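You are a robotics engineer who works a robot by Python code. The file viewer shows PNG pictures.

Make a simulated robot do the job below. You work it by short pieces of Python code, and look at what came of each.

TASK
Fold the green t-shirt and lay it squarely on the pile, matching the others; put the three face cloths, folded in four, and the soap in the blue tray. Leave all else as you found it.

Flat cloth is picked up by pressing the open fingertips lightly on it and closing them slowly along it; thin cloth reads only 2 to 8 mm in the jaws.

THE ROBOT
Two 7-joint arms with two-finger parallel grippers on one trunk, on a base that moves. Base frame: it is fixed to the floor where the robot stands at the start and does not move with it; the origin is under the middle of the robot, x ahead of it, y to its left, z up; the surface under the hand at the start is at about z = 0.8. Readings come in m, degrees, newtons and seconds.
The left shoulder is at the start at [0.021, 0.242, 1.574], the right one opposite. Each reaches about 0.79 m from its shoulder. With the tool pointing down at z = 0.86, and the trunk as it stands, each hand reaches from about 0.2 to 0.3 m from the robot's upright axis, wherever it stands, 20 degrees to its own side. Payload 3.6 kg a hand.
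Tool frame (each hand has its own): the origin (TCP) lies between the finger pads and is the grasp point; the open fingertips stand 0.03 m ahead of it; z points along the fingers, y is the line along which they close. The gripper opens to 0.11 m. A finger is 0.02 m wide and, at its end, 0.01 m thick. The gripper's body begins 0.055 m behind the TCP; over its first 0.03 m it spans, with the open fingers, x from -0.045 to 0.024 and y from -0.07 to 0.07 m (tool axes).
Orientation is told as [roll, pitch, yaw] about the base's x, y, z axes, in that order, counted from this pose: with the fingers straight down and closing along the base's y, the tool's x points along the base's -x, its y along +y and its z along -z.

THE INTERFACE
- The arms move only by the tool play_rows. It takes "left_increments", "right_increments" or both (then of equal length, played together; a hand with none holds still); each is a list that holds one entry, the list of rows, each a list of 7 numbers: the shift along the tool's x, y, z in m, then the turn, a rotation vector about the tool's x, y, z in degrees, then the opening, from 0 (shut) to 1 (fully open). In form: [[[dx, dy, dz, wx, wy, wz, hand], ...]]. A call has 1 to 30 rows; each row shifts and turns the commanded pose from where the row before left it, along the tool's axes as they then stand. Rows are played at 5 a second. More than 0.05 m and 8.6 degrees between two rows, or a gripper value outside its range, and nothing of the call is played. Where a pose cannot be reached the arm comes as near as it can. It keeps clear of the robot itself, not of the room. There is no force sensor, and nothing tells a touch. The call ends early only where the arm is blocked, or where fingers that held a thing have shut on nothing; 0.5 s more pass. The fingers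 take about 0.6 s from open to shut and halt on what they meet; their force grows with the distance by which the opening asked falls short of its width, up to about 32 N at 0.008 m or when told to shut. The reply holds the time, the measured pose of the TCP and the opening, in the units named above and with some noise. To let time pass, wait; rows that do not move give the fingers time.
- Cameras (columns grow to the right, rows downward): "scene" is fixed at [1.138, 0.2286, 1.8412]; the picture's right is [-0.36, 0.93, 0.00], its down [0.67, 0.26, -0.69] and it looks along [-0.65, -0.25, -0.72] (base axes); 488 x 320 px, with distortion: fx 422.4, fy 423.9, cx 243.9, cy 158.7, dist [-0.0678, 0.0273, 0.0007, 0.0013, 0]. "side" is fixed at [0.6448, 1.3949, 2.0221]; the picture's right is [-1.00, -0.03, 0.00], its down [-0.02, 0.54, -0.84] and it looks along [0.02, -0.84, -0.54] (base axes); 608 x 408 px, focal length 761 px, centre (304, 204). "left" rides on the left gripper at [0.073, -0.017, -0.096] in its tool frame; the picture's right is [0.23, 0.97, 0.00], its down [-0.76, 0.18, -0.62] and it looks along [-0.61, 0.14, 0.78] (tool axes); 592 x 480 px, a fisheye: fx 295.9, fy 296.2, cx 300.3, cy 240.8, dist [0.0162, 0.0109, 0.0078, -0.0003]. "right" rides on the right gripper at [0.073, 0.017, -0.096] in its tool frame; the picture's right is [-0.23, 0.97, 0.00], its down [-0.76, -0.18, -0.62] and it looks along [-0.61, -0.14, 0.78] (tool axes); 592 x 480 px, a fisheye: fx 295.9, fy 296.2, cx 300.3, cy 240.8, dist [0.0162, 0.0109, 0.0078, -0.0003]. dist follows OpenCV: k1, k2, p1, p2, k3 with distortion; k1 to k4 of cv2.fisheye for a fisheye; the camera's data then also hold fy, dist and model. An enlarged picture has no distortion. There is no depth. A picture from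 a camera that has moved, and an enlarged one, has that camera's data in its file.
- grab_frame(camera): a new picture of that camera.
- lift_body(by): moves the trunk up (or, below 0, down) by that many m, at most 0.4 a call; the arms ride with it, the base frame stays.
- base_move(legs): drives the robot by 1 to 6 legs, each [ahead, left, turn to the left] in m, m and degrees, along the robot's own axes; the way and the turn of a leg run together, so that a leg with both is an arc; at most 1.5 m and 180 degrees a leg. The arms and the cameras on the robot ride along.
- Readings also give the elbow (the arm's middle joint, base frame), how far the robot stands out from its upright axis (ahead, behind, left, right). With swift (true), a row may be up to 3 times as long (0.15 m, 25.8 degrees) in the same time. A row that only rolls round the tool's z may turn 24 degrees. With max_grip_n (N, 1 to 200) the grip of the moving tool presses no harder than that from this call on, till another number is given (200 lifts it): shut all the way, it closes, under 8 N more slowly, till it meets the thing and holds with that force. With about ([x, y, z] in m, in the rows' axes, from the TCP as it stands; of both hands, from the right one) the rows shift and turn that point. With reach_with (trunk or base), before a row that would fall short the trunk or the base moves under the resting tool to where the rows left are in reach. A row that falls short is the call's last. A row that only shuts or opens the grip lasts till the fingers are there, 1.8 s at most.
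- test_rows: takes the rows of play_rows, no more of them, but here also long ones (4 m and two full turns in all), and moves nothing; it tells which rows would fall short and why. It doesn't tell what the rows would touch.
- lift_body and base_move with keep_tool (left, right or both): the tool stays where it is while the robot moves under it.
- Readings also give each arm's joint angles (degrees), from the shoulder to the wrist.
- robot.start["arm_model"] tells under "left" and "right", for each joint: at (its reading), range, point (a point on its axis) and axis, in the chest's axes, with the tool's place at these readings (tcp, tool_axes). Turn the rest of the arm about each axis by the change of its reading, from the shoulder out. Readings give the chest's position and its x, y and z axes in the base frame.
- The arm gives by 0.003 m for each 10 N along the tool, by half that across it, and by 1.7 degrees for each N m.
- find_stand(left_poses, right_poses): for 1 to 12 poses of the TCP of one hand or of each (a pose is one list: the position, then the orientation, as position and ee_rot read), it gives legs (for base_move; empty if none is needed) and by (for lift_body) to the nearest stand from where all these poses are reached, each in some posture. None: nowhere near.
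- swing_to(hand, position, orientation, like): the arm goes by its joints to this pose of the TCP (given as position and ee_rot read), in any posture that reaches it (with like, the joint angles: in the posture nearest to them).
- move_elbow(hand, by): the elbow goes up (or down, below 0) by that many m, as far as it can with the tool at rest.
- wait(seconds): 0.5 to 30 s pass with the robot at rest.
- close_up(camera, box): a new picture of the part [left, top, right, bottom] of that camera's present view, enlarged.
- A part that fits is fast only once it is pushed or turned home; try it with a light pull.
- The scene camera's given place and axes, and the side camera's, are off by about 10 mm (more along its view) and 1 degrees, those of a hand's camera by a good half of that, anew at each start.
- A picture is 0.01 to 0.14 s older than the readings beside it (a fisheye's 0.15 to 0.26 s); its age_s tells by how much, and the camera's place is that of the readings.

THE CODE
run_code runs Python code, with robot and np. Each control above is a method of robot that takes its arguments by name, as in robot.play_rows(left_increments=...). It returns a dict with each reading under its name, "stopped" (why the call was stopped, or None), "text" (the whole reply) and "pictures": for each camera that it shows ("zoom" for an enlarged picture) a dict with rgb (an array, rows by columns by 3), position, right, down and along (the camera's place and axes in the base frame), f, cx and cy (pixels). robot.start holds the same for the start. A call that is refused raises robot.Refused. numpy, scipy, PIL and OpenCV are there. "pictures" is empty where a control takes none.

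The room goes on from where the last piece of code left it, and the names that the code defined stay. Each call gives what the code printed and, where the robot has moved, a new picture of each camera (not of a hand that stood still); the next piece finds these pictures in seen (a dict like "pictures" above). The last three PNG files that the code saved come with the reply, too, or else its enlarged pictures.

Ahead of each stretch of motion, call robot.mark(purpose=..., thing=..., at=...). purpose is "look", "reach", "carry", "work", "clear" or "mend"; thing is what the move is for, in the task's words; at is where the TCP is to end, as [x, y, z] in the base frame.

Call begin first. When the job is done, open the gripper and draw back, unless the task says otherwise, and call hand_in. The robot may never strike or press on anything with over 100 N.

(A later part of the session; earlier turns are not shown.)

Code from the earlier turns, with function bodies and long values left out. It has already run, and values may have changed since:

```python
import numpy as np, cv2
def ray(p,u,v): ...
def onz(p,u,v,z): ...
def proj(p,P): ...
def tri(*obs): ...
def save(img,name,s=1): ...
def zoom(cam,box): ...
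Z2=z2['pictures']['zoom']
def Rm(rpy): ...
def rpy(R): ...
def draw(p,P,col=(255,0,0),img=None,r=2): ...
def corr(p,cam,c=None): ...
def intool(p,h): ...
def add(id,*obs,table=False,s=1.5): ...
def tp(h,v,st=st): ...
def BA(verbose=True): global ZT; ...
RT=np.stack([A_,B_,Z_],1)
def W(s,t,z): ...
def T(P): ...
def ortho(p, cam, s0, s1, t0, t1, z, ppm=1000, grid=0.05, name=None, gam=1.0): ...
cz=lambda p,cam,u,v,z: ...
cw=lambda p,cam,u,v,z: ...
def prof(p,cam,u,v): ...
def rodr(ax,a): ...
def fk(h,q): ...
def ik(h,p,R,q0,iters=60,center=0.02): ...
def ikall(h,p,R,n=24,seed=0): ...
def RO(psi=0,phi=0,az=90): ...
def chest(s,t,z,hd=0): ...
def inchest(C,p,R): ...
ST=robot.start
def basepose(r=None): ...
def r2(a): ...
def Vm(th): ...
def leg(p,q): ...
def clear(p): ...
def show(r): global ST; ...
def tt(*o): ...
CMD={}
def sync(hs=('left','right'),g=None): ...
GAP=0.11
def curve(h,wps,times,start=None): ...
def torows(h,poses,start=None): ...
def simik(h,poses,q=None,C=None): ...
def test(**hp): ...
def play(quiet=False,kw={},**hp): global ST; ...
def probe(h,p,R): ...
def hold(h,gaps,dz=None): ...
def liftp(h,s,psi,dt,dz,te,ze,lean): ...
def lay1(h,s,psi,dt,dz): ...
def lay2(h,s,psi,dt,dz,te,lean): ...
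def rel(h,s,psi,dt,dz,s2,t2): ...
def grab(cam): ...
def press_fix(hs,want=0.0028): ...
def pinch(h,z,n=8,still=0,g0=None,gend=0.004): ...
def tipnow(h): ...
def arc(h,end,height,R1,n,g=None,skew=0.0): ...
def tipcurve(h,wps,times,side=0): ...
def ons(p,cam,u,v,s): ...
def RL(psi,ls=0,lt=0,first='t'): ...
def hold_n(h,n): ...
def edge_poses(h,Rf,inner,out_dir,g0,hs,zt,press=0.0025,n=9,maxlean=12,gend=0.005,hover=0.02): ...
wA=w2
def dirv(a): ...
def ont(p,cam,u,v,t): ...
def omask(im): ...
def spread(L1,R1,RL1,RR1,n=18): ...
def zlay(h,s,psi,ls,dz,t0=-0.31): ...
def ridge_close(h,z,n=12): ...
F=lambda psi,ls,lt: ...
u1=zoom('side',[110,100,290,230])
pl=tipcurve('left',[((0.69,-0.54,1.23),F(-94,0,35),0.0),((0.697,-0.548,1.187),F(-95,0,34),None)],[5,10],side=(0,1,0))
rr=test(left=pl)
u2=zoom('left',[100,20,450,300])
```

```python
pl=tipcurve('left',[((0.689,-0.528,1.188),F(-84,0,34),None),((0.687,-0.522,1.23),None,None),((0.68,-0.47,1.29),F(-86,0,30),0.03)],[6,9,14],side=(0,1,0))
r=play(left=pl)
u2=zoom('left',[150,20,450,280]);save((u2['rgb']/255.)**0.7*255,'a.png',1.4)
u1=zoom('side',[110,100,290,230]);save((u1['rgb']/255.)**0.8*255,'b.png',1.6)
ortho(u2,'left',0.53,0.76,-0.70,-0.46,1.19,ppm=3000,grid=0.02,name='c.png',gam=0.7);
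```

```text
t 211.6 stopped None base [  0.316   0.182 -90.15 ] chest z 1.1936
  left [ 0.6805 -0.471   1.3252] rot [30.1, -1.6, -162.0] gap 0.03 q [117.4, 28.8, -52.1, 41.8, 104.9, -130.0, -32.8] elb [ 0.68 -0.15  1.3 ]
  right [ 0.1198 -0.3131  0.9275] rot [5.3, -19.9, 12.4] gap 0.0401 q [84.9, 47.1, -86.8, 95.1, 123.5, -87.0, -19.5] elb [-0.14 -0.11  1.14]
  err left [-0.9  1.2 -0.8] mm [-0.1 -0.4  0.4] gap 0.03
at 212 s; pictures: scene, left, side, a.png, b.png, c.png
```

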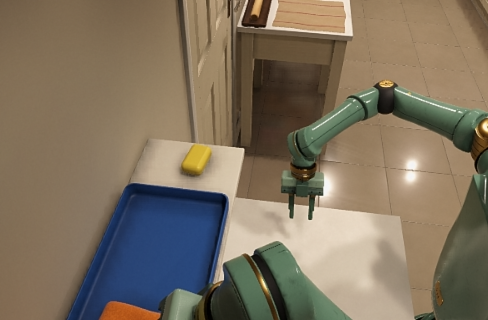

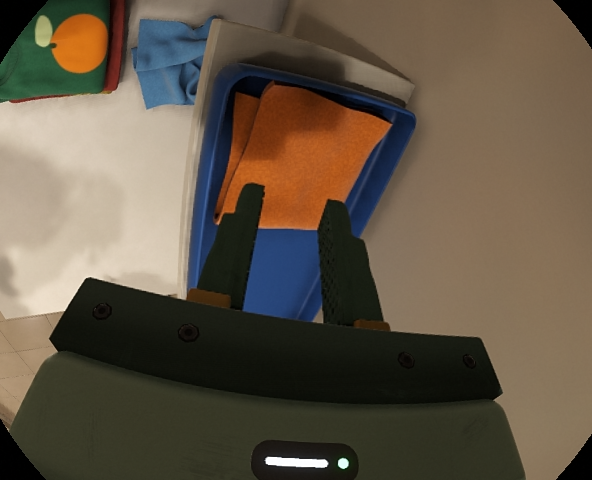

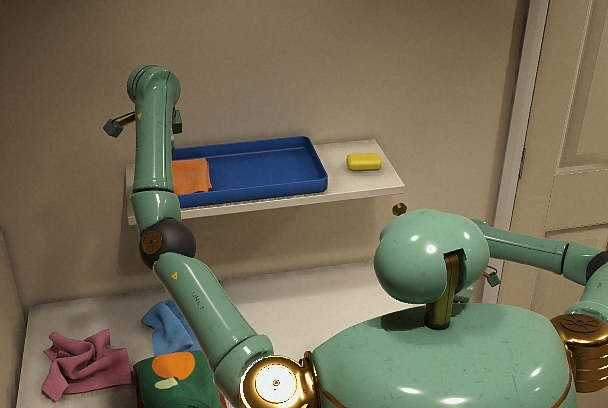

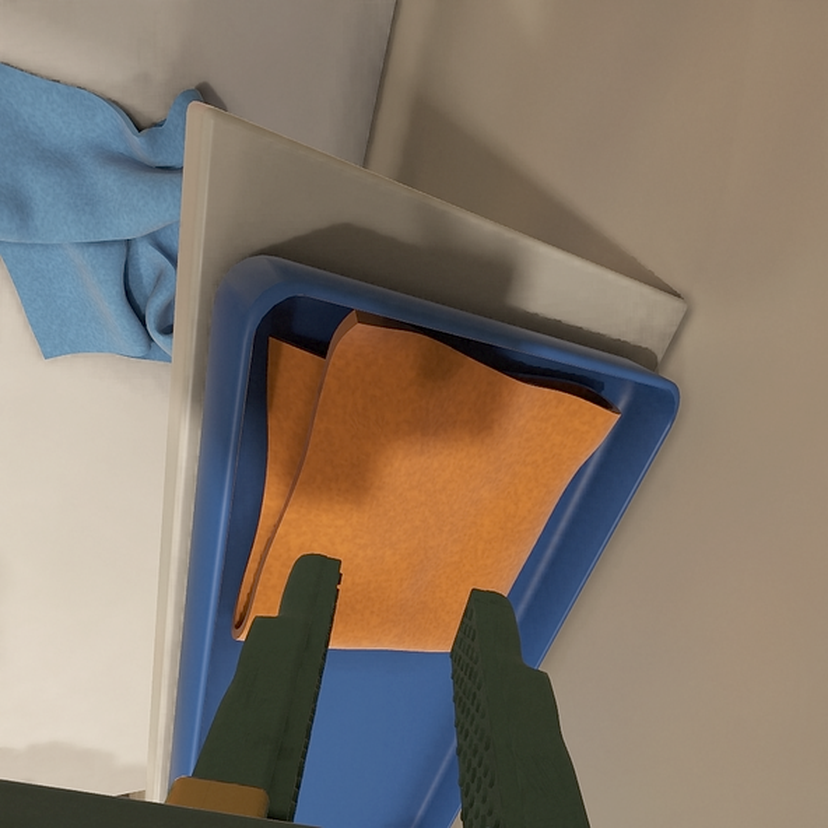

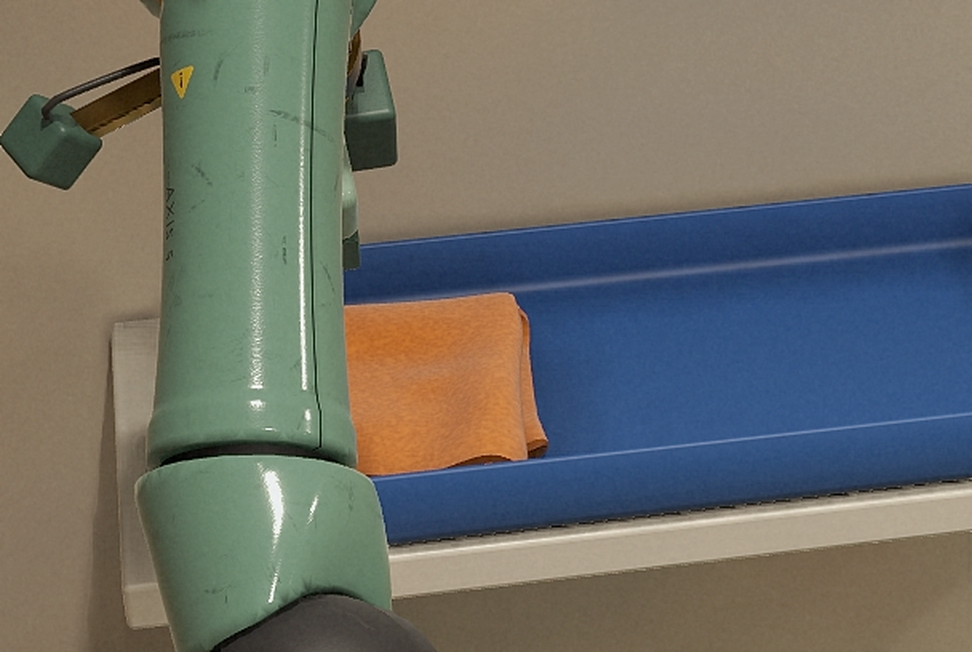

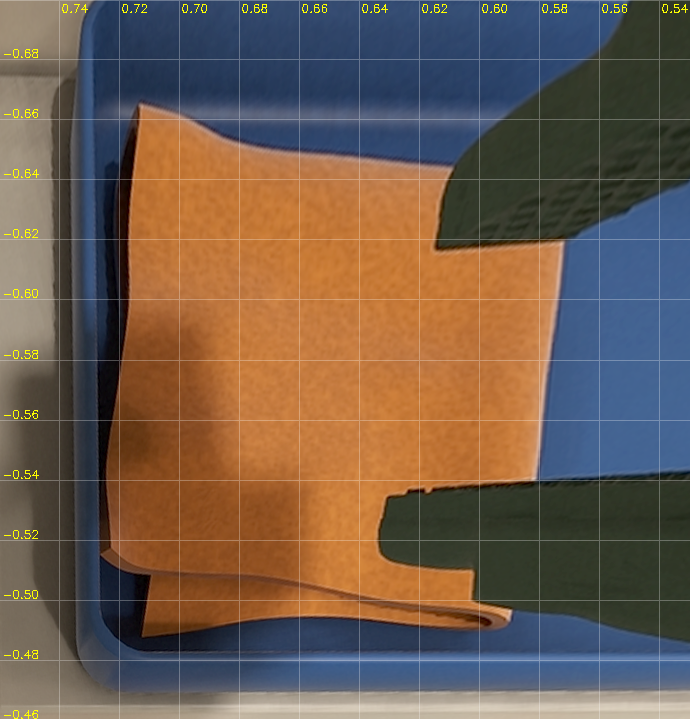

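```python
print(*tt(('side',Z2,261,350),('left',wA,778/2,480/2)))
robot.mark(purpose='reach',thing='pink face cloth',at=W(0.822,-0.387,0.836).tolist())
pl=tipcurve('left',[((0.74,-0.375,1.25),F(-76,0,22),0.035),((0.815,-0.36,1.03),RO(-58,10,120),0.035),((0.824,-0.385,0.86),RO(-45,5,135),0.035)],[5,12,21])
rr=test(left=pl);simik('left',pl)
if 'every row' in rr['text']: r=play(left=pl)
wF=zoom('left',[150,20,480,300]);save((wF['rgb']/255.)**0.6*255,'a.png',1.6)
ortho(wF,'left',0.76,0.92,-0.48,-0.32,0.807,ppm=5000,grid=0.01,name='b.png',gam=0.6);
```

```text
[ 0.7846 -0.2326  0.9353] [0.0012, 0.0012]
every row is in reach
    left 2 [ 0.711 -0.405  1.305] [ 117.   45.  -62.   63.  129. -141.  -10.] err 0.000 0.0 elb [ 0.76 -0.11  1.28] wr [ 0.71 -0.32  1.48]
    left 5 [ 0.752 -0.361  1.258] [ 120.   58.  -75.   76.  136. -135.   -6.] err 0.000 0.0 elb [ 0.8  -0.07  1.27] wr [ 0.75 -0.3   1.44]
    left 8 [ 0.79  -0.355  1.158] [ 110.   65.  -79.   81.  127. -124.   -8.] err 0.000 0.0 elb [ 0.83 -0.04  1.23] wr [ 0.78 -0.31  1.34]
    left 11 [ 0.812 -0.355  1.06 ] [ 100.   67.  -82.   79.  119. -113.   -9.] err 0.000 0.0 elb [ 0.83 -0.04  1.2 ] wr [ 0.8  -0.33  1.25]
    left 14 [ 0.817 -0.363  0.984] [  90.   65.  -82.   75.  112. -101.  -12.] err 0.000 0.0 elb [ 0.82 -0.05  1.17] wr [ 0.8  -0.34  1.17]
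    left 17 [ 0.821 -0.376  0.918] [ 82.  59. -80.  65. 108. -93. -15.] err 0.000 0.0 elb [ 0.81 -0.07  1.15] wr [ 0.81 -0.36  1.11]
    left 20 [ 0.822 -0.383  0.89 ] [ 79.  55. -78.  57. 106. -92. -14.] err 0.000 0.0 elb [ 0.79 -0.09  1.13] wr [ 0.81 -0.37  1.08]
t 216.2 stopped None base [  0.316   0.182 -90.15 ] chest z 1.1936
  left [ 0.8225 -0.3832  0.8892] rot [5.3, 0.2, -120.6] gap 0.036 q [70.7, 53.2, -62.1, 57.8, 100.0, -99.0, -12.4] elb [ 0.79 -0.08  1.11]
  right [ 0.12   -0.3131  0.9276] rot [5.3, -19.9, 12.4] gap 0.0401 q [84.9, 47.1, -86.8, 95.1, 123.5, -87.0, -19.5] elb [-0.14 -0.11  1.14]
  err left [ 0.3 -0.  -0.7] mm [-0.1 -0.4  0.2] gap 0.036
at 216 s; pictures: scene, left, side, a.png, b.png
```

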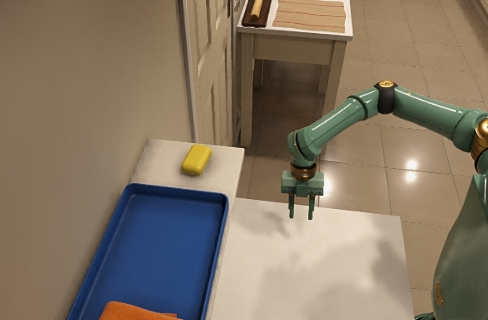

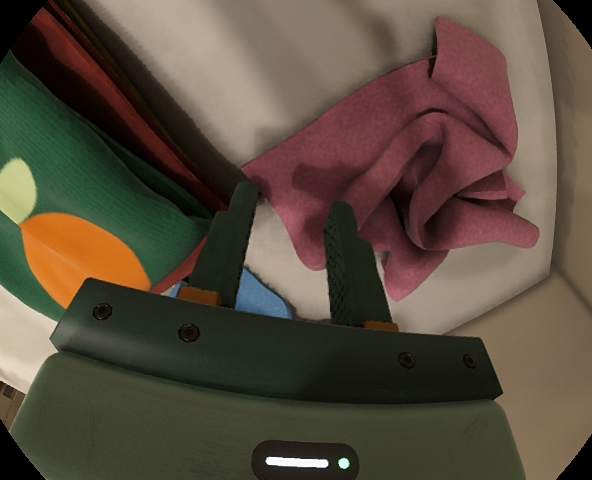

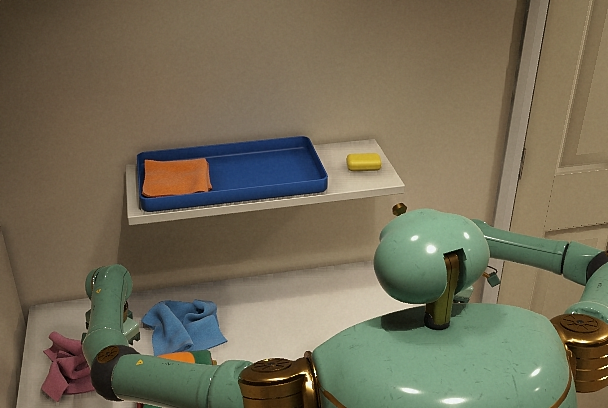

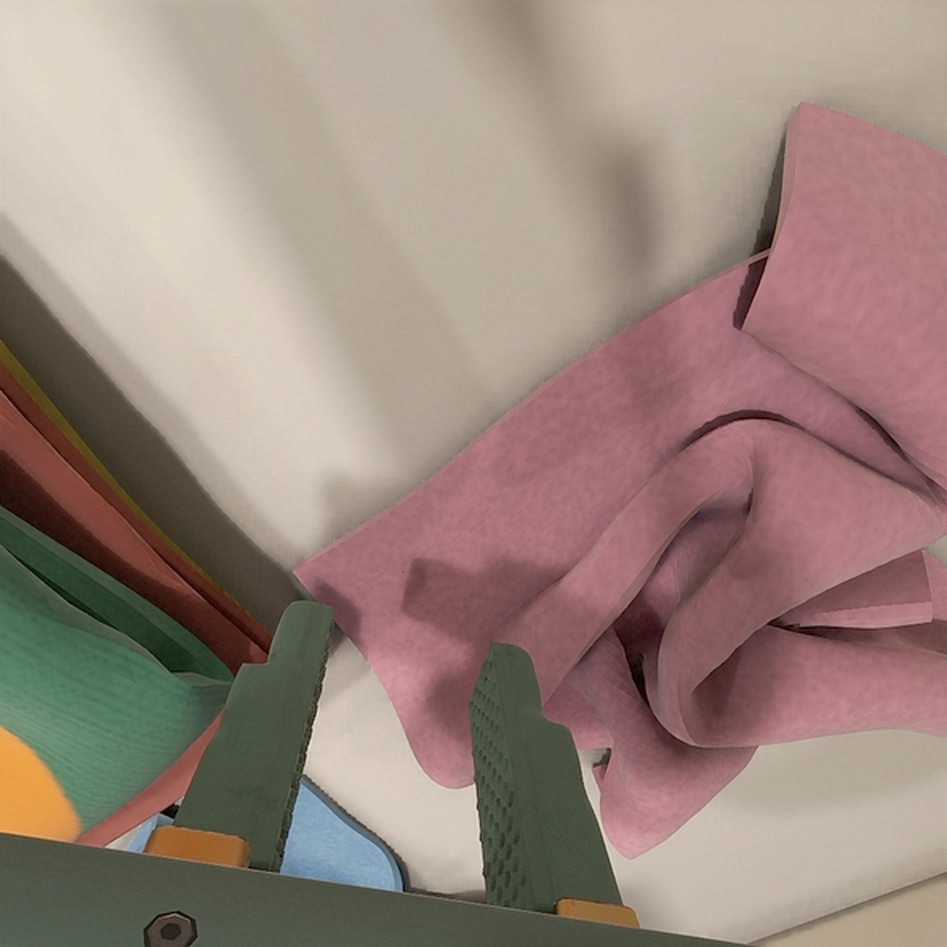

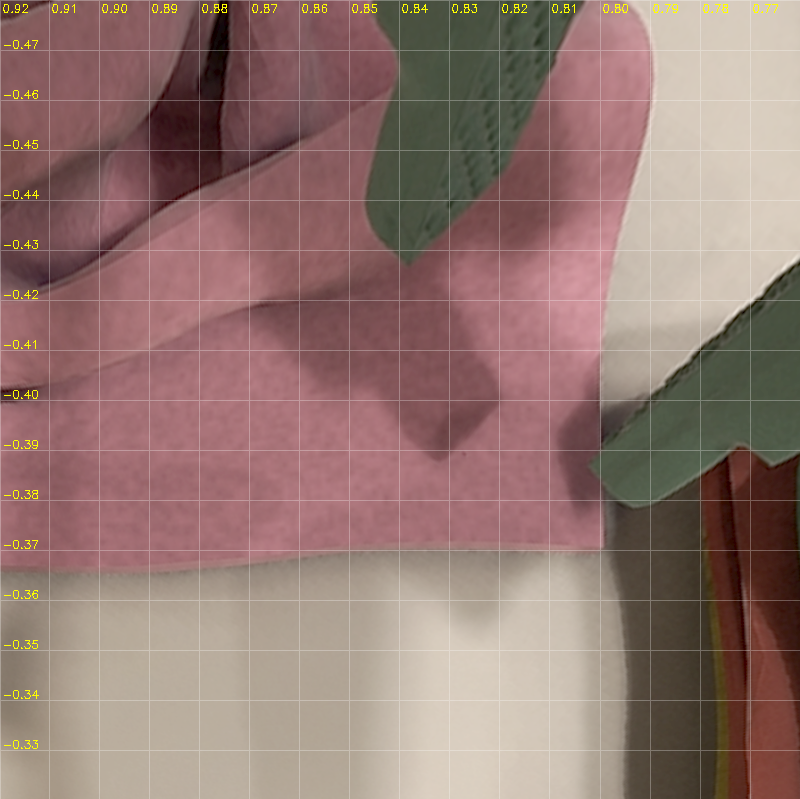

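```python
Cc=np.array([0.7995,-0.370]);ang=135
dn,cl=edge_poses('left',RO(ang-180),Cc-0.042*dirv(ang),dirv(ang),0.033,0.0006,0.8062,hover=0.04,maxlean=4,gend=0.007,n=7)
pre=curve('left',[(T(dn[0][0]),dn[0][1],0.033)],[3])
rr=test(left=pre+dn[1:]+cl)
if 'every row' in rr['text']:
    r=play(left=pre+dn[1:],quiet=True)
    e=ST['left_position'][2]-CMD['left'][0][2];print(e)
    if 0.0012<e<0.0055: r=play(left=cl)
wF=zoom('left',[180,80,440,290]);save((wF['rgb']/255.)**0.6*255,'a.png',1.4)
```

```text
every row is in reach
t 217.7 stopped stopped in row 5 (left hand): the arm was blocked; the commanded pose is now the measured one base [  0.316   0.182 -90.15 ] chest z 1.1937
  left [ 0.8188 -0.3871  0.8447] rot [0.7, -0.2, -120.7] gap 0.0331 q [69.5, 45.6, -60.9, 42.6, 99.9, -96.0, -22.0] elb [ 0.76 -0.11  1.09]
  right [ 0.1198 -0.3127  0.9277] rot [5.3, -19.9, 12.4] gap 0.0401 q [84.9, 47.1, -86.8, 95.0, 123.5, -87.0, -19.5] elb [-0.14 -0.11  1.14]
  err left [ 1.6  0.6 10.7] mm [-0.   0.2  0.1] gap 0.0331
!! : [[0.2357, -0.9615, -0.1413], [0.9713, 0.238, 0.0002], [0.0334, -0.1373, 0.99]]
stopped in row 5 (left hand): the arm was blocked; the commanded pose is now the measured one
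0.010703212545594587
at 218 s; pictures: scene, left, side, a.png
```

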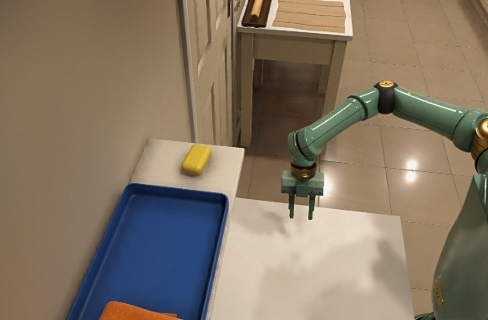

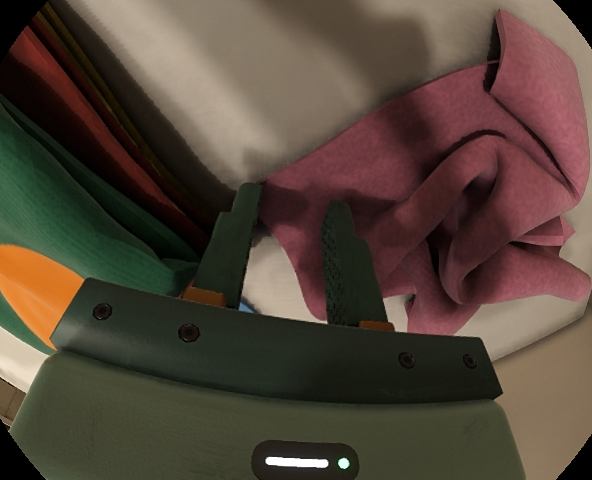

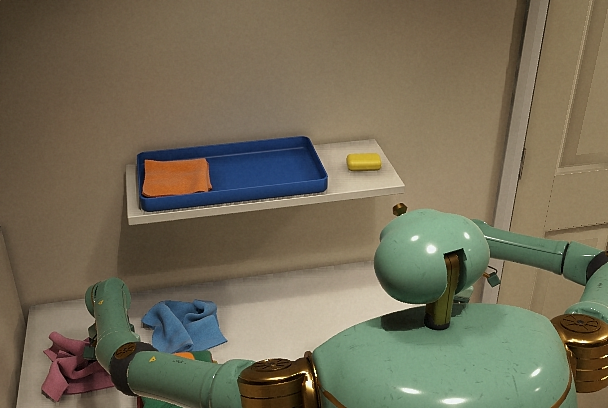

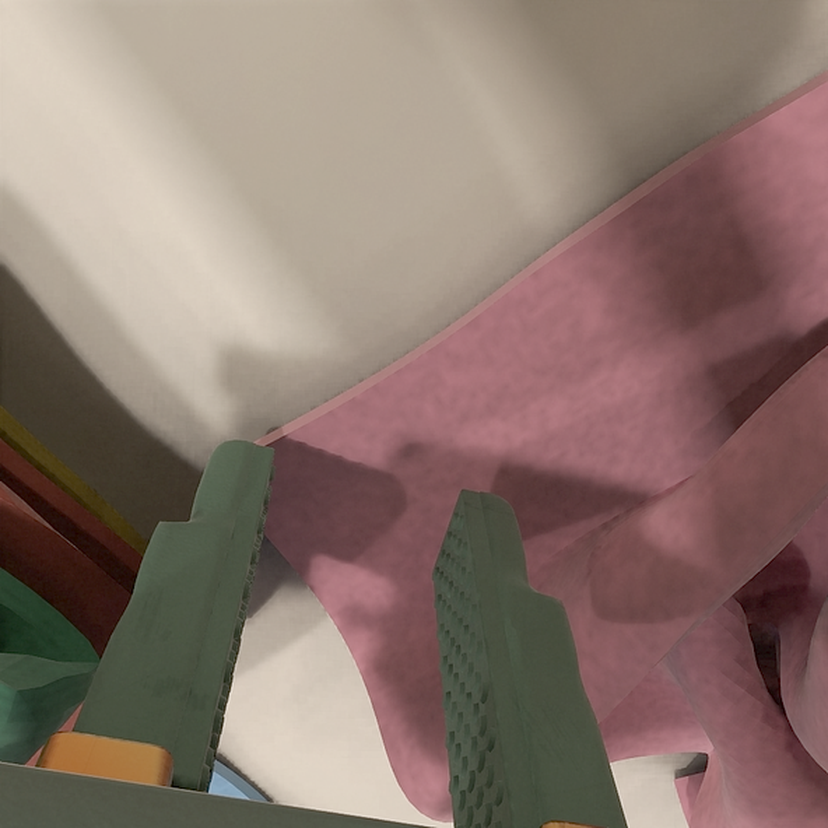

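```python
sync(['left']);CMD['left'][2]=0.033/GAP
robot.mark(purpose='mend',thing='pink face cloth',at=W(0.826,-0.388,0.835).tolist())
Cc=np.array([0.8075,-0.3695])
dn,cl=edge_poses('left',RO(ang-180),Cc-0.042*dirv(ang),dirv(ang),0.033,0.0006,0.8062,hover=0.04,maxlean=4,gend=0.007,n=7)
p=T(dn[-1][0]);print(p)
pl=curve('left',[((p[0],p[1],0.846),dn[-1][1],0.033),((p[0],p[1],0.8365),None,None)],[2,5])
r=play(left=pl)
wF=zoom('left',[120,100,400,300]);save((wF['rgb']/255.)**0.6*255,'a.png',1.4)
```

```text
[ 0.8252 -0.3872  0.834 ]
t 219.3 stopped None base [  0.316   0.182 -90.15 ] chest z 1.1937
  left [ 0.8254 -0.3877  0.8376] rot [0.8, -0.3, -120.7] gap 0.0331 q [69.5, 44.4, -60.6, 38.9, 98.9, -94.4, -24.9] elb [ 0.75 -0.11  1.09]
  right [ 0.1197 -0.3127  0.9278] rot [5.3, -19.9, 12.4] gap 0.0401 q [84.9, 47.1, -86.8, 95.0, 123.5, -87.0, -19.5] elb [-0.14 -0.11  1.14]
  err left [ 0.1 -0.5  1.1] mm [-0.2  0.2  0.1] gap 0.0331
at 219 s; pictures: scene, left, side, a.png
```

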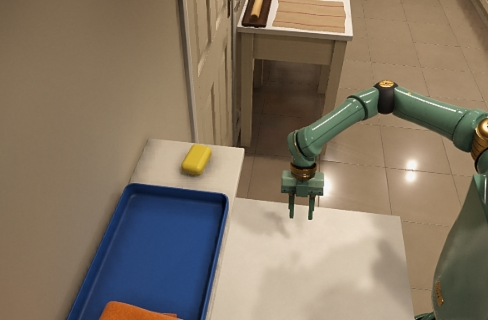

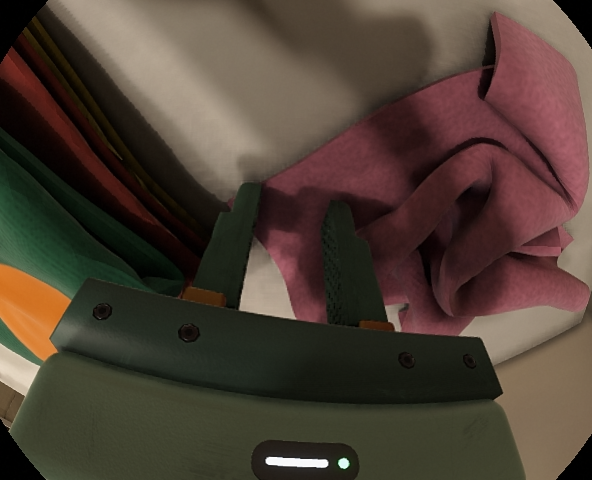

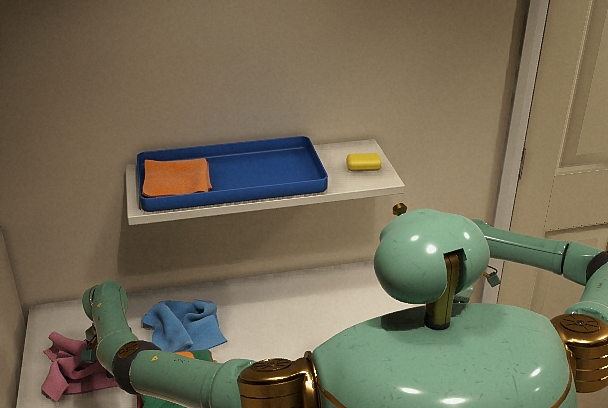

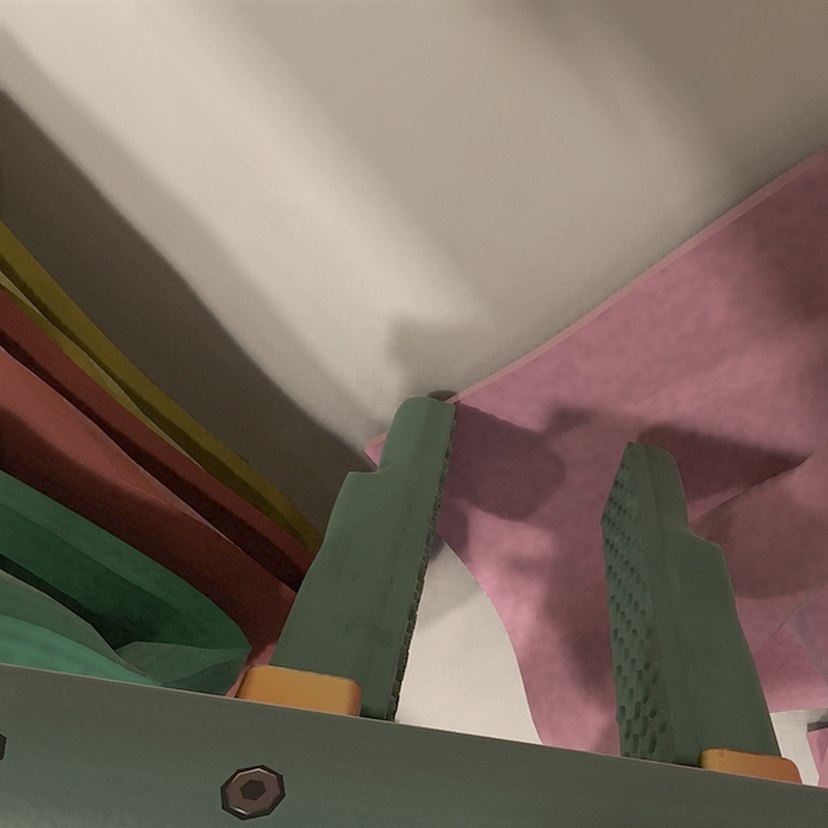

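```python
robot.mark(purpose='reach',thing='pink face cloth',at=W(0.834,-0.396,0.836).tolist())
dn,cl=edge_poses('left',RO(ang-180),Cc-0.042*dirv(ang),dirv(ang),0.033,0.0006,0.8072,hover=0.04,maxlean=4,gend=0.007,n=7)
r=play(left=cl)
if ST['left_finger_gap']>0.003 and not r['stopped']:
    robot.mark(purpose='carry',thing='pink face cloth',at=W(0.41,-0.25,1.24).tolist())
    pl=tipcurve('left',[((0.85,-0.40,0.90),RO(-50,10,120),None),((0.87,-0.385,1.06),RO(-68,22,100),None),((0.86,-0.33,1.245),RL(-90,0,38),None)],[5,11,19])
    rr=test(left=pl);simik('left',pl)
    if 'every row' in rr['text']: r=play(left=pl)
w4=zoom('side',[0,130,260,408]);save((w4['rgb']/255.)**0.7*255,'c.png',1.6)
```

```text
t 225.8 stopped None base [  0.316   0.182 -90.15 ] chest z 1.1937
  left [ 0.834  -0.3964  0.8373] rot [2.1, -0.2, -120.8] gap 0.0036 q [71.5, 41.3, -60.4, 31.6, 96.7, -92.1, -29.9] elb [ 0.74 -0.12  1.09]
  right [ 0.1196 -0.3122  0.928 ] rot [5.3, -19.9, 12.5] gap 0.0401 q [84.9, 47.1, -86.8, 95.1, 123.5, -87.0, -19.5] elb [-0.14 -0.11  1.14]
  err left [ 0.1 -0.5  2.3] mm [-0.   0.3  0. ] gap 0.0036
every row is in reach
    left 2 [ 0.84  -0.396  0.88 ] [ 70.  50. -59.  49.  96. -95. -24.] err 0.000 0.0 elb [ 0.78 -0.09  1.1 ] wr [ 0.83 -0.38  1.07]
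    left 5 [ 0.851 -0.394  0.953] [  74.   57.  -57.   61.   99. -100.  -23.] err 0.000 0.0 elb [ 0.8  -0.07  1.13] wr [ 0.83 -0.36  1.14]
    left 8 [ 0.864 -0.383  1.035] [  78.   65.  -54.   70.  103. -104.  -28.] err 0.000 0.0 elb [ 0.83 -0.04  1.15] wr [ 0.85 -0.33  1.22]
    left 11 [ 0.868 -0.368  1.114] [  84.   69.  -51.   76.  109. -109.  -34.] err 0.000 0.0 elb [ 0.84 -0.02  1.18] wr [ 0.86 -0.29  1.29]
    left 14 [ 0.864 -0.339  1.203] [  94.   73.  -50.   81.  117. -118.  -36.] err 0.000 0.0 elb [ 0.85 -0.01  1.2 ] wr [ 0.85 -0.24  1.37]
    left 17 [ 0.86  -0.314  1.264] [ 102.   75.  -49.   83.  122. -122.  -41.] err 0.000 0.0 elb [0.85 0.01 1.22] wr [ 0.86 -0.2   1.42]
    left 18 [ 0.86  -0.312  1.269] [ 102.   76.  -49.   84.  122. -120.  -45.] err 0.000 0.0 elb [0.85 0.01 1.22] wr [ 0.86 -0.19  1.42]
t 226.9 stopped stopped in row 3 (left hand): the held thing left the tool; the commanded pose is now the measured one base [  0.316   0.182 -90.15 ] chest z 1.1937
  left [ 0.8399 -0.3964  0.875 ] rot [6.5, -0.9, -123.8] gap 0.0 q [70.4, 49.8, -59.8, 48.5, 96.5, -94.2, -23.8] elb [ 0.78 -0.1   1.1 ]
  right [ 0.1201 -0.3132  0.9276] rot [5.3, -19.9, 12.4] gap 0.0401 q [84.9, 47.1, -86.8, 95.1, 123.5, -87.0, -19.5] elb [-0.14 -0.11  1.14]
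  err left [ -20.1  -84.9 -393.6] mm [29.7 12.4 40.7] gap 0.0
!! : [[0.2356, -0.9614, -0.142], [0.9713, 0.238, 0.0], [0.0338, -0.1379, 0.9899]]
stopped in row 3 (left hand): the held thing left the tool; the commanded pose is now the measured one
at 227 s; pictures: scene, left, side, c.png
```

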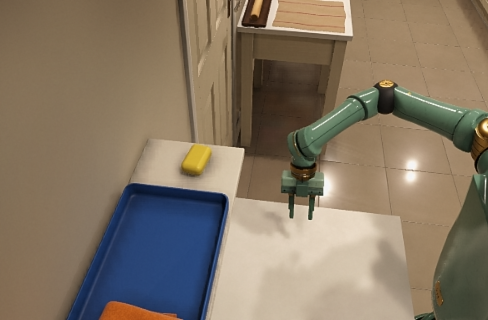

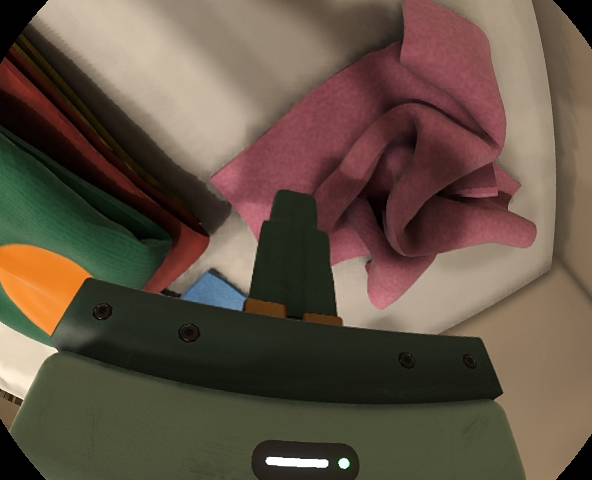

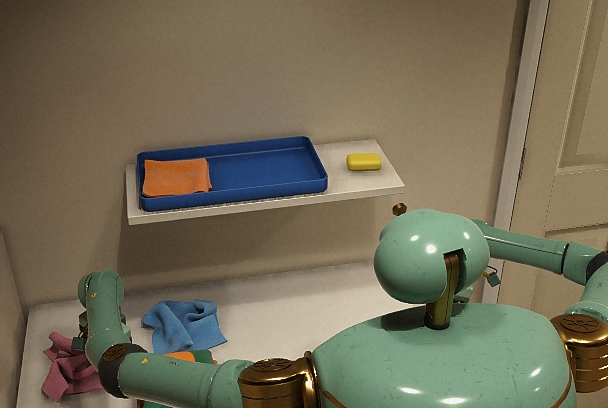

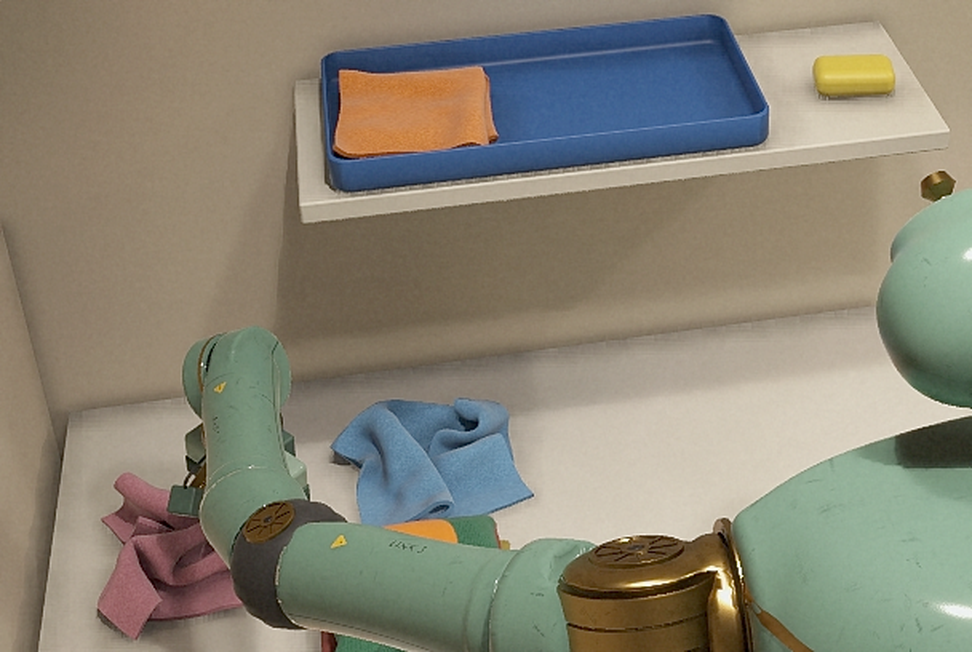

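```python
sync(['left']);CMD['left'][2]=0.
wF=zoom('left',[130,60,440,320]);save((wF['rgb']/255.)**0.6*255,'a.png',1.4)
ortho(wF,'left',0.76,0.92,-0.48,-0.32,0.807,ppm=5000,grid=0.01,name='b.png',gam=0.6)
print(cz(seen['left'],'left',209,238,0.83))
```

```text
[ 0.7862 -0.3948  0.83  ]
at 227 s; pictures: a.png, b.png
```

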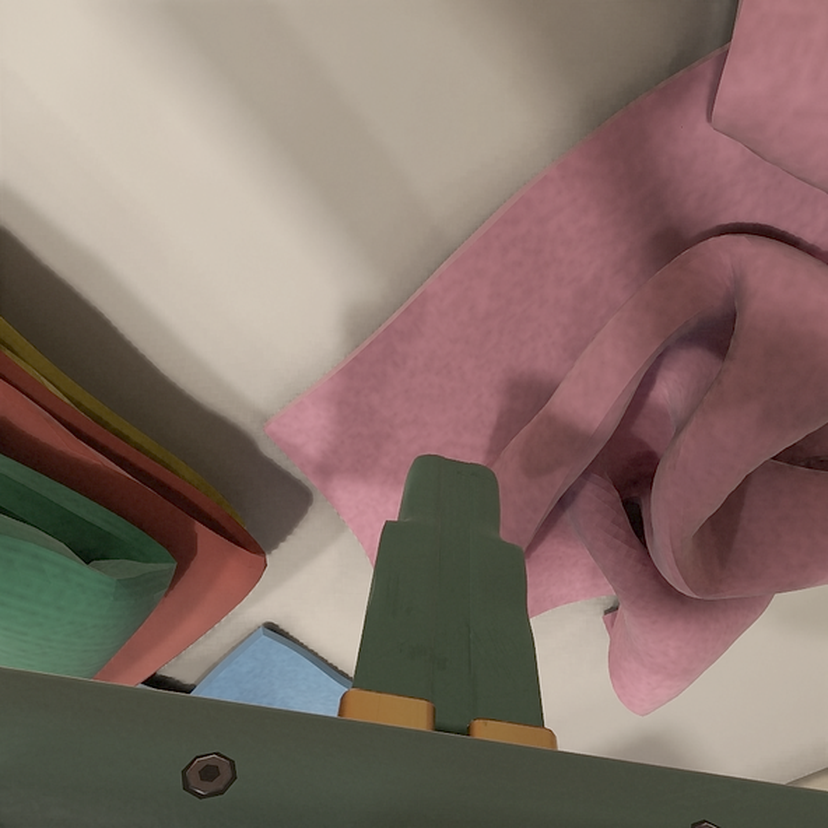

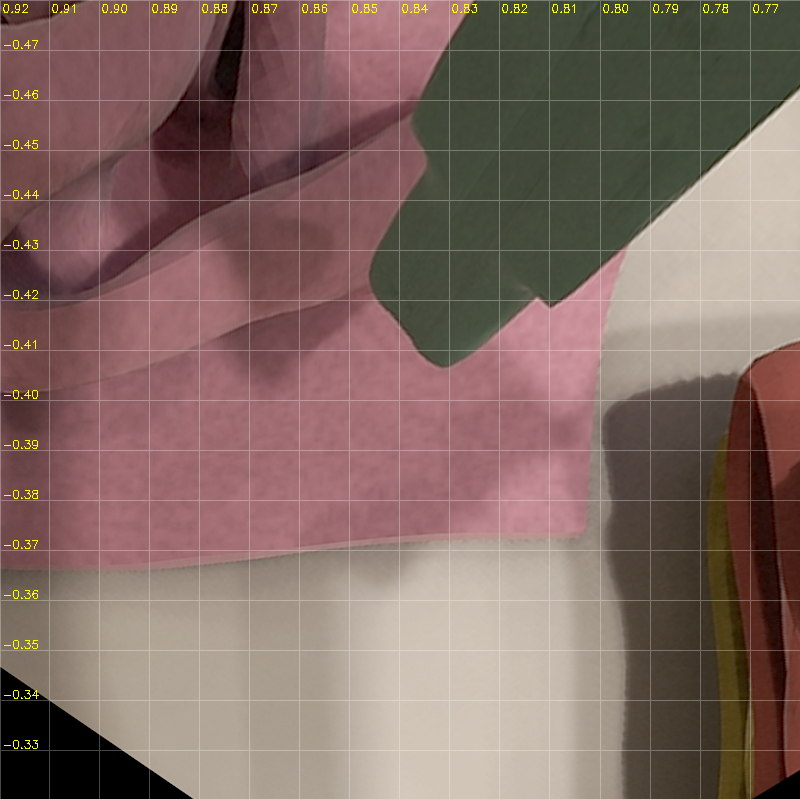

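```python
ps=grab('scene'); pd=grab('side'); pl=grab('left')
save(ps['rgb'],'a.png',2); save(pd['rgb'],'b.png',2); save(pl['rgb'],'c.png',2)
```

```text
at 227 s; pictures: a.png, b.png, c.png
```

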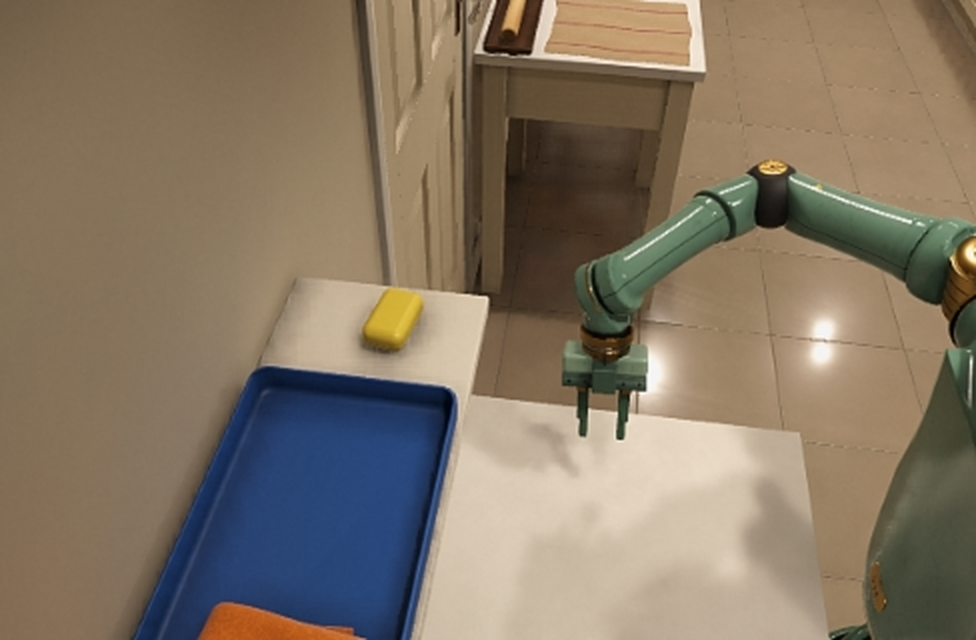

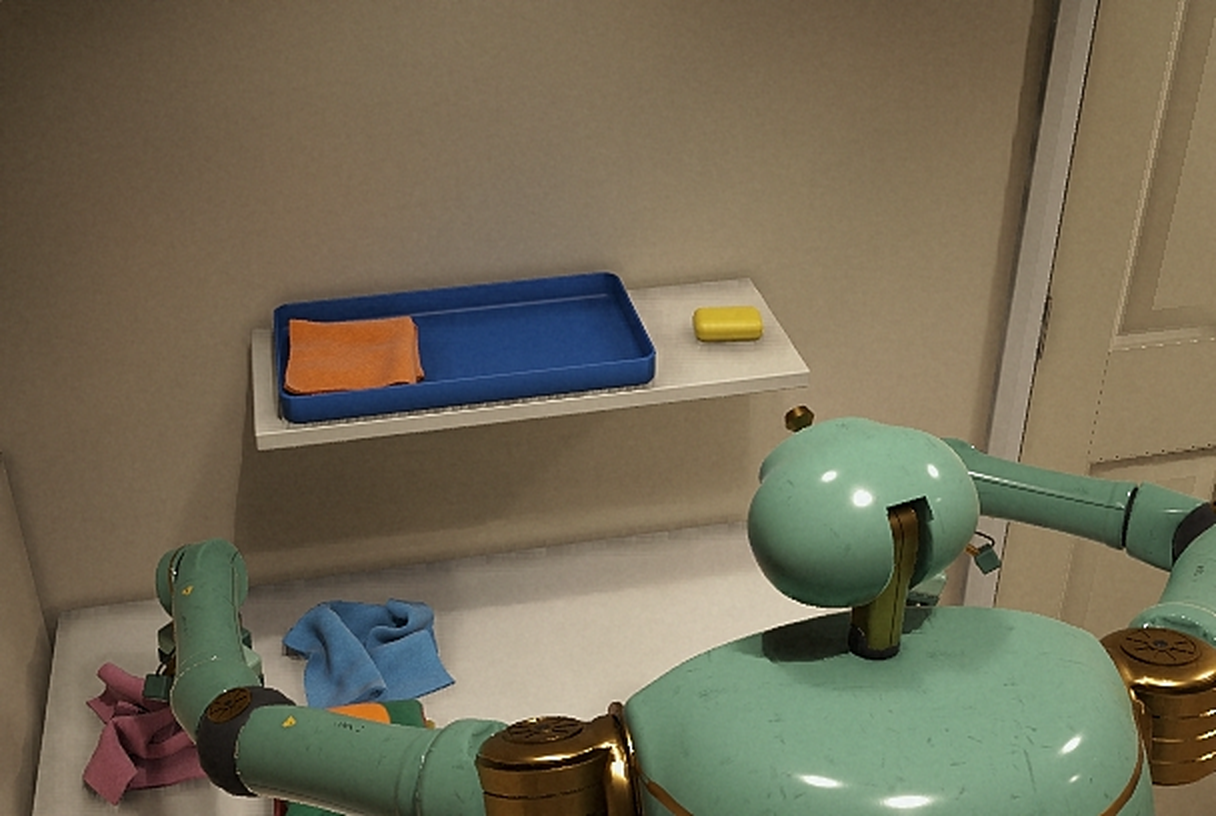

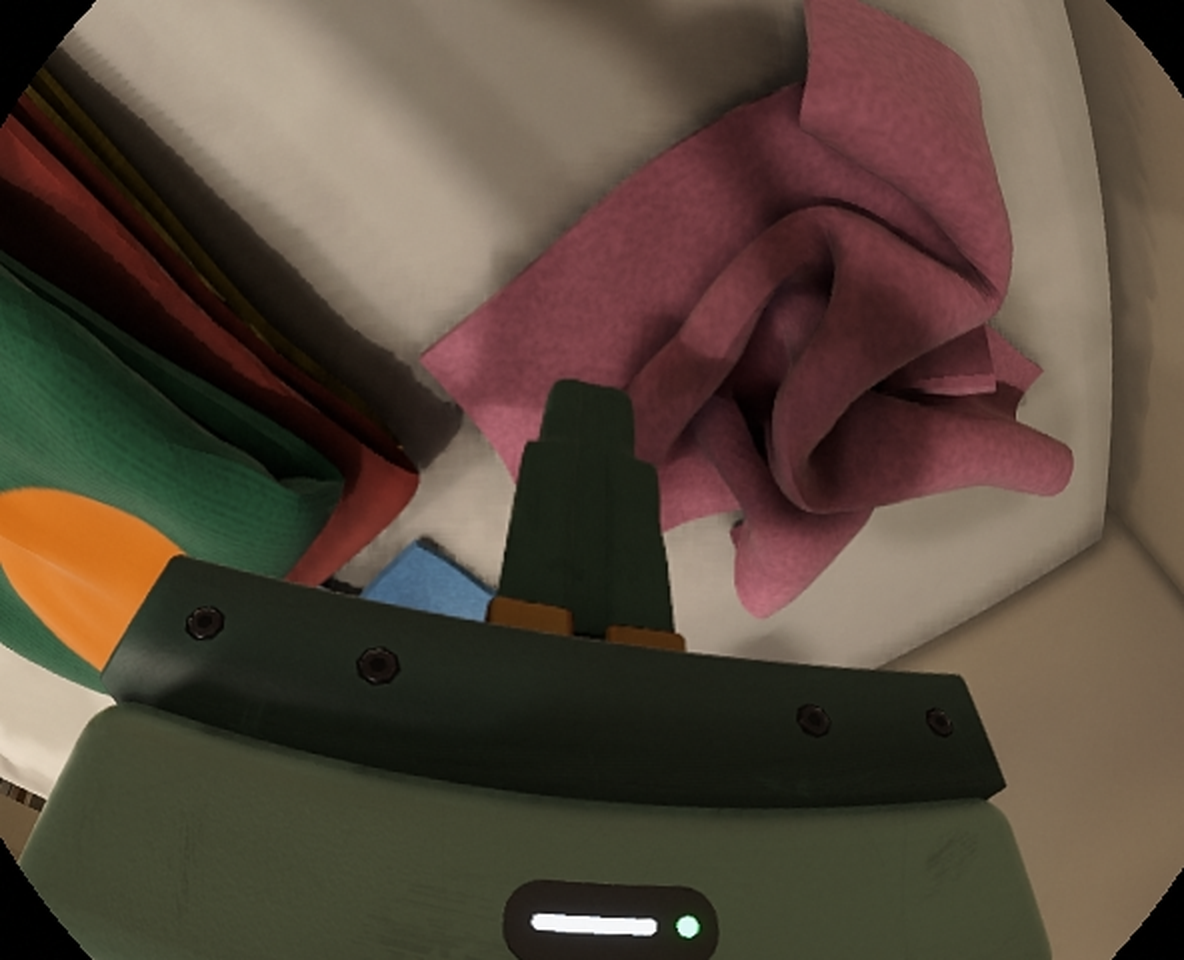

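```python
im=ortho(pl,'left',0.74,1.04,-0.60,-0.28,0.807,ppm=2800,grid=0.02,name='a.png',gam=0.8)
print(cz(pl,'left',421/2,357/2,0.807))
print(ST['left_joints'] if 'left_joints' in ST else ST.keys())
```

```text
[ 0.8042 -0.3733  0.807 ]
dict_keys(['stopped', 'text', 't', 'left_position', 'left_ee_rot', 'left_finger_gap', 'left_joint angles', 'left_elbow', 'right_position', 'right_ee_rot', 'right_finger_gap', 'right_joint angles', 'right_elbow', "left joints allow a turn about the tool's z of", 'trunk travel left (down, up)', 'robot x, y, heading', 'stands out', 'chest position', 'chest axes', 'stopped in row 3 (left hand)', 'pictures'])
at 227 s; pictures: a.png
```

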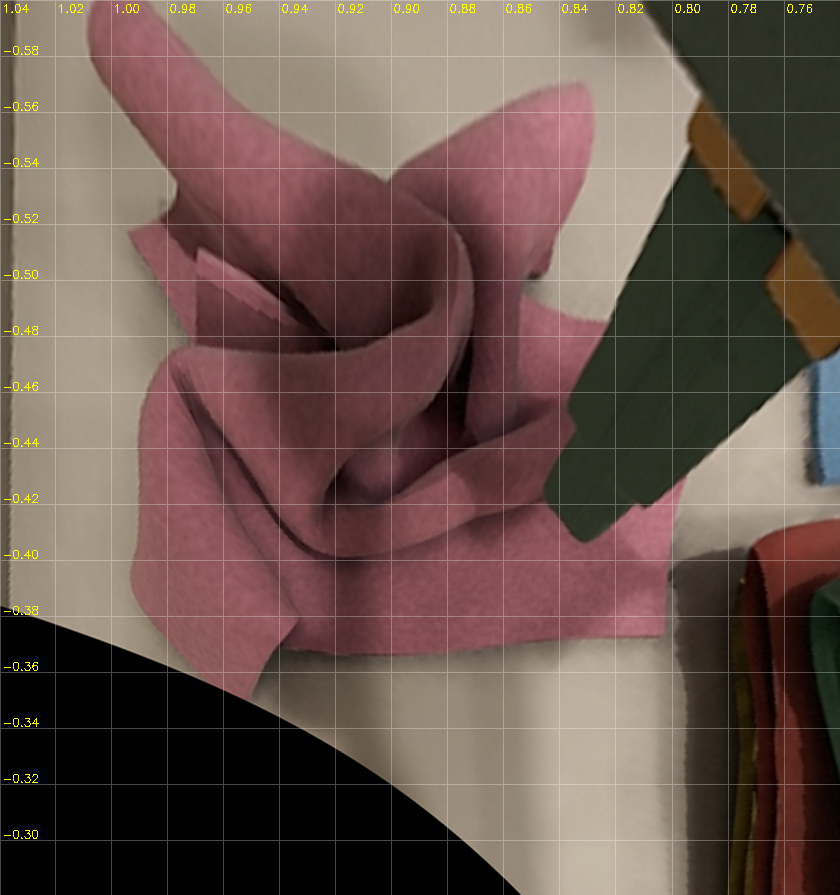

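```python
ang=110
inner=np.array([0.829,-0.411])
dn,cl=edge_poses('left',RO(ang-180),inner,dirv(ang),0.049,0.0035,0.8042,hover=0.03,maxlean=12,gend=0.007,n=8)
for q in dn+cl: 
    p,R,g=q; tip=p+0.03*R[:,2]; y=R[:,1]*np.sign(R[:,1]@(RT@np.r_[dirv(ang),0]))
    print(T(p).round(4),round(g*GAP,4),'outer',T(tip+y*(g*GAP/2+0.005)).round(4),'inner',T(tip-y*(g*GAP/2+0.005)).round(4))
app=curve('left',[(tuple(T(dn[0][0])+np.array([0,0,0.008])),dn[0][1],0.049)],[5])
test(left=app+dn+cl)
simik('left',app+dn+cl)
print(ST['left_joint angles'])
```

```text
[ 0.82   -0.3863  0.8509] 0.049 outer [ 0.8106 -0.3604  0.8191] inner [ 0.8307 -0.4157  0.8228]
[ 0.82   -0.3863  0.8404] 0.049 outer [ 0.8106 -0.3604  0.8086] inner [ 0.8307 -0.4157  0.8123]
[ 0.82   -0.3863  0.8334] 0.049 outer [ 0.8106 -0.3604  0.8016] inner [ 0.8307 -0.4157  0.8053]
[ 0.821  -0.389   0.8334] 0.0429 outer [ 0.8127 -0.3661  0.8016] inner [ 0.8307 -0.4157  0.8053]
[ 0.8219 -0.3916  0.8334] 0.0368 outer [ 0.8148 -0.3719  0.8016] inner [ 0.8307 -0.4157  0.8053]
[ 0.8229 -0.3941  0.8333] 0.0306 outer [ 0.8169 -0.3777  0.8016] inner [ 0.8307 -0.4157  0.8053]
[ 0.8237 -0.3965  0.8333] 0.0245 outer [ 0.819  -0.3834  0.8016] inner [ 0.8307 -0.4157  0.8053]
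[ 0.8245 -0.3987  0.8332] 0.0184 outer [ 0.8211 -0.3892  0.8016] inner [ 0.8307 -0.4157  0.8053]
[ 0.8252 -0.4005  0.833 ] 0.0123 outer [ 0.8232 -0.395   0.8015] inner [ 0.8307 -0.4156  0.8054]
[ 0.8257 -0.4019  0.8326] 0.0061 outer [ 0.8251 -0.4004  0.8016] inner [ 0.8305 -0.4152  0.8049]
[ 0.8257 -0.4019  0.8326] 0.0 outer [ 0.8262 -0.4032  0.8022] inner [ 0.8295 -0.4124  0.8043]
[ 0.8257 -0.4019  0.8326] 0.0 outer [ 0.8262 -0.4032  0.8022] inner [ 0.8295 -0.4124  0.8043]
every row is in reach
    left 2 [ 0.827 -0.39   0.865] [ 68.  50. -59.  50.  97. -95. -35.] err 0.000 0.0 elb [ 0.78 -0.09  1.09] wr [ 0.82 -0.38  1.05]
    left 5 [ 0.82  -0.386  0.851] [ 67.  49. -58.  50.  97. -95. -44.] err 0.000 0.0 elb [ 0.77 -0.09  1.09] wr [ 0.82 -0.38  1.04]
    left 8 [ 0.821 -0.389  0.833] [ 66.  47. -57.  46.  95. -92. -47.] err 0.000 0.0 elb [ 0.76 -0.1   1.08] wr [ 0.82 -0.38  1.02]
    left 11 [ 0.824 -0.397  0.833] [ 65.  46. -56.  45.  93. -89. -49.] err 0.000 0.0 elb [ 0.76 -0.1   1.08] wr [ 0.82 -0.38  1.02]
    left 14 [ 0.826 -0.402  0.833] [ 62.  49. -55.  52.  88. -82. -47.] err 0.000 0.0 elb [ 0.78 -0.08  1.07] wr [ 0.81 -0.36  1.02]
    left 16 [ 0.826 -0.402  0.833] [ 62.  49. -54.  52.  88. -83. -47.] err 0.000 0.0 elb [ 0.78 -0.08  1.07] wr [ 0.81 -0.36  1.02]
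[70.4, 49.8, -59.8, 48.5, 96.5, -94.2, -23.8]
at 227 s; pictures: scene, side
```

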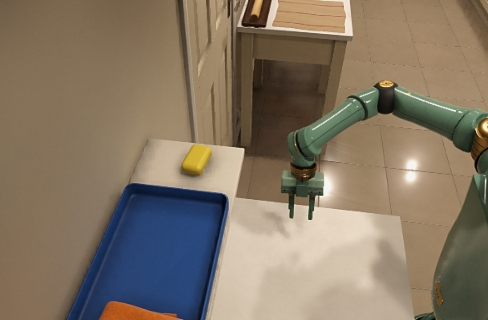

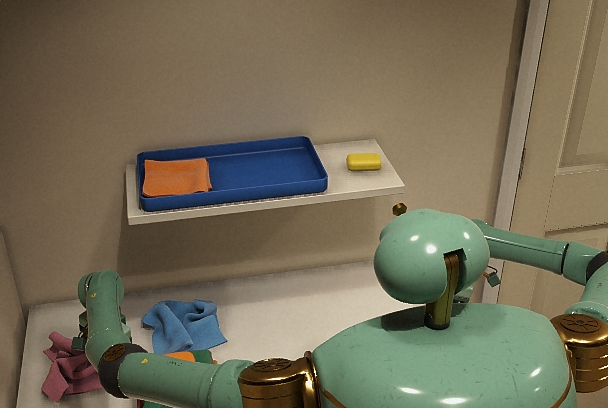

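```python
robot.mark(purpose='mend',thing='pink face cloth',at=dn[-1][0].tolist())
r=play(left=app+dn)
```

```text
t 228.9 stopped None base [  0.316   0.182 -90.15 ] chest z 1.1938
  left [ 0.8201 -0.3862  0.8361] rot [3.6, 0.0, -145.7] gap 0.0487 q [66.1, 47.4, -58.5, 46.9, 96.4, -92.1, -46.5] elb [ 0.77 -0.1   1.08]
  right [ 0.1197 -0.3126  0.9279] rot [5.3, -19.9, 12.5] gap 0.0401 q [84.9, 47.1, -86.8, 95.0, 123.5, -87.0, -19.5] elb [-0.14 -0.11  1.14]
  err left [0.1 0.1 2.7] mm [-0.1 -0.   0.1] gap 0.0487
at 229 s; pictures: scene, left, side
```

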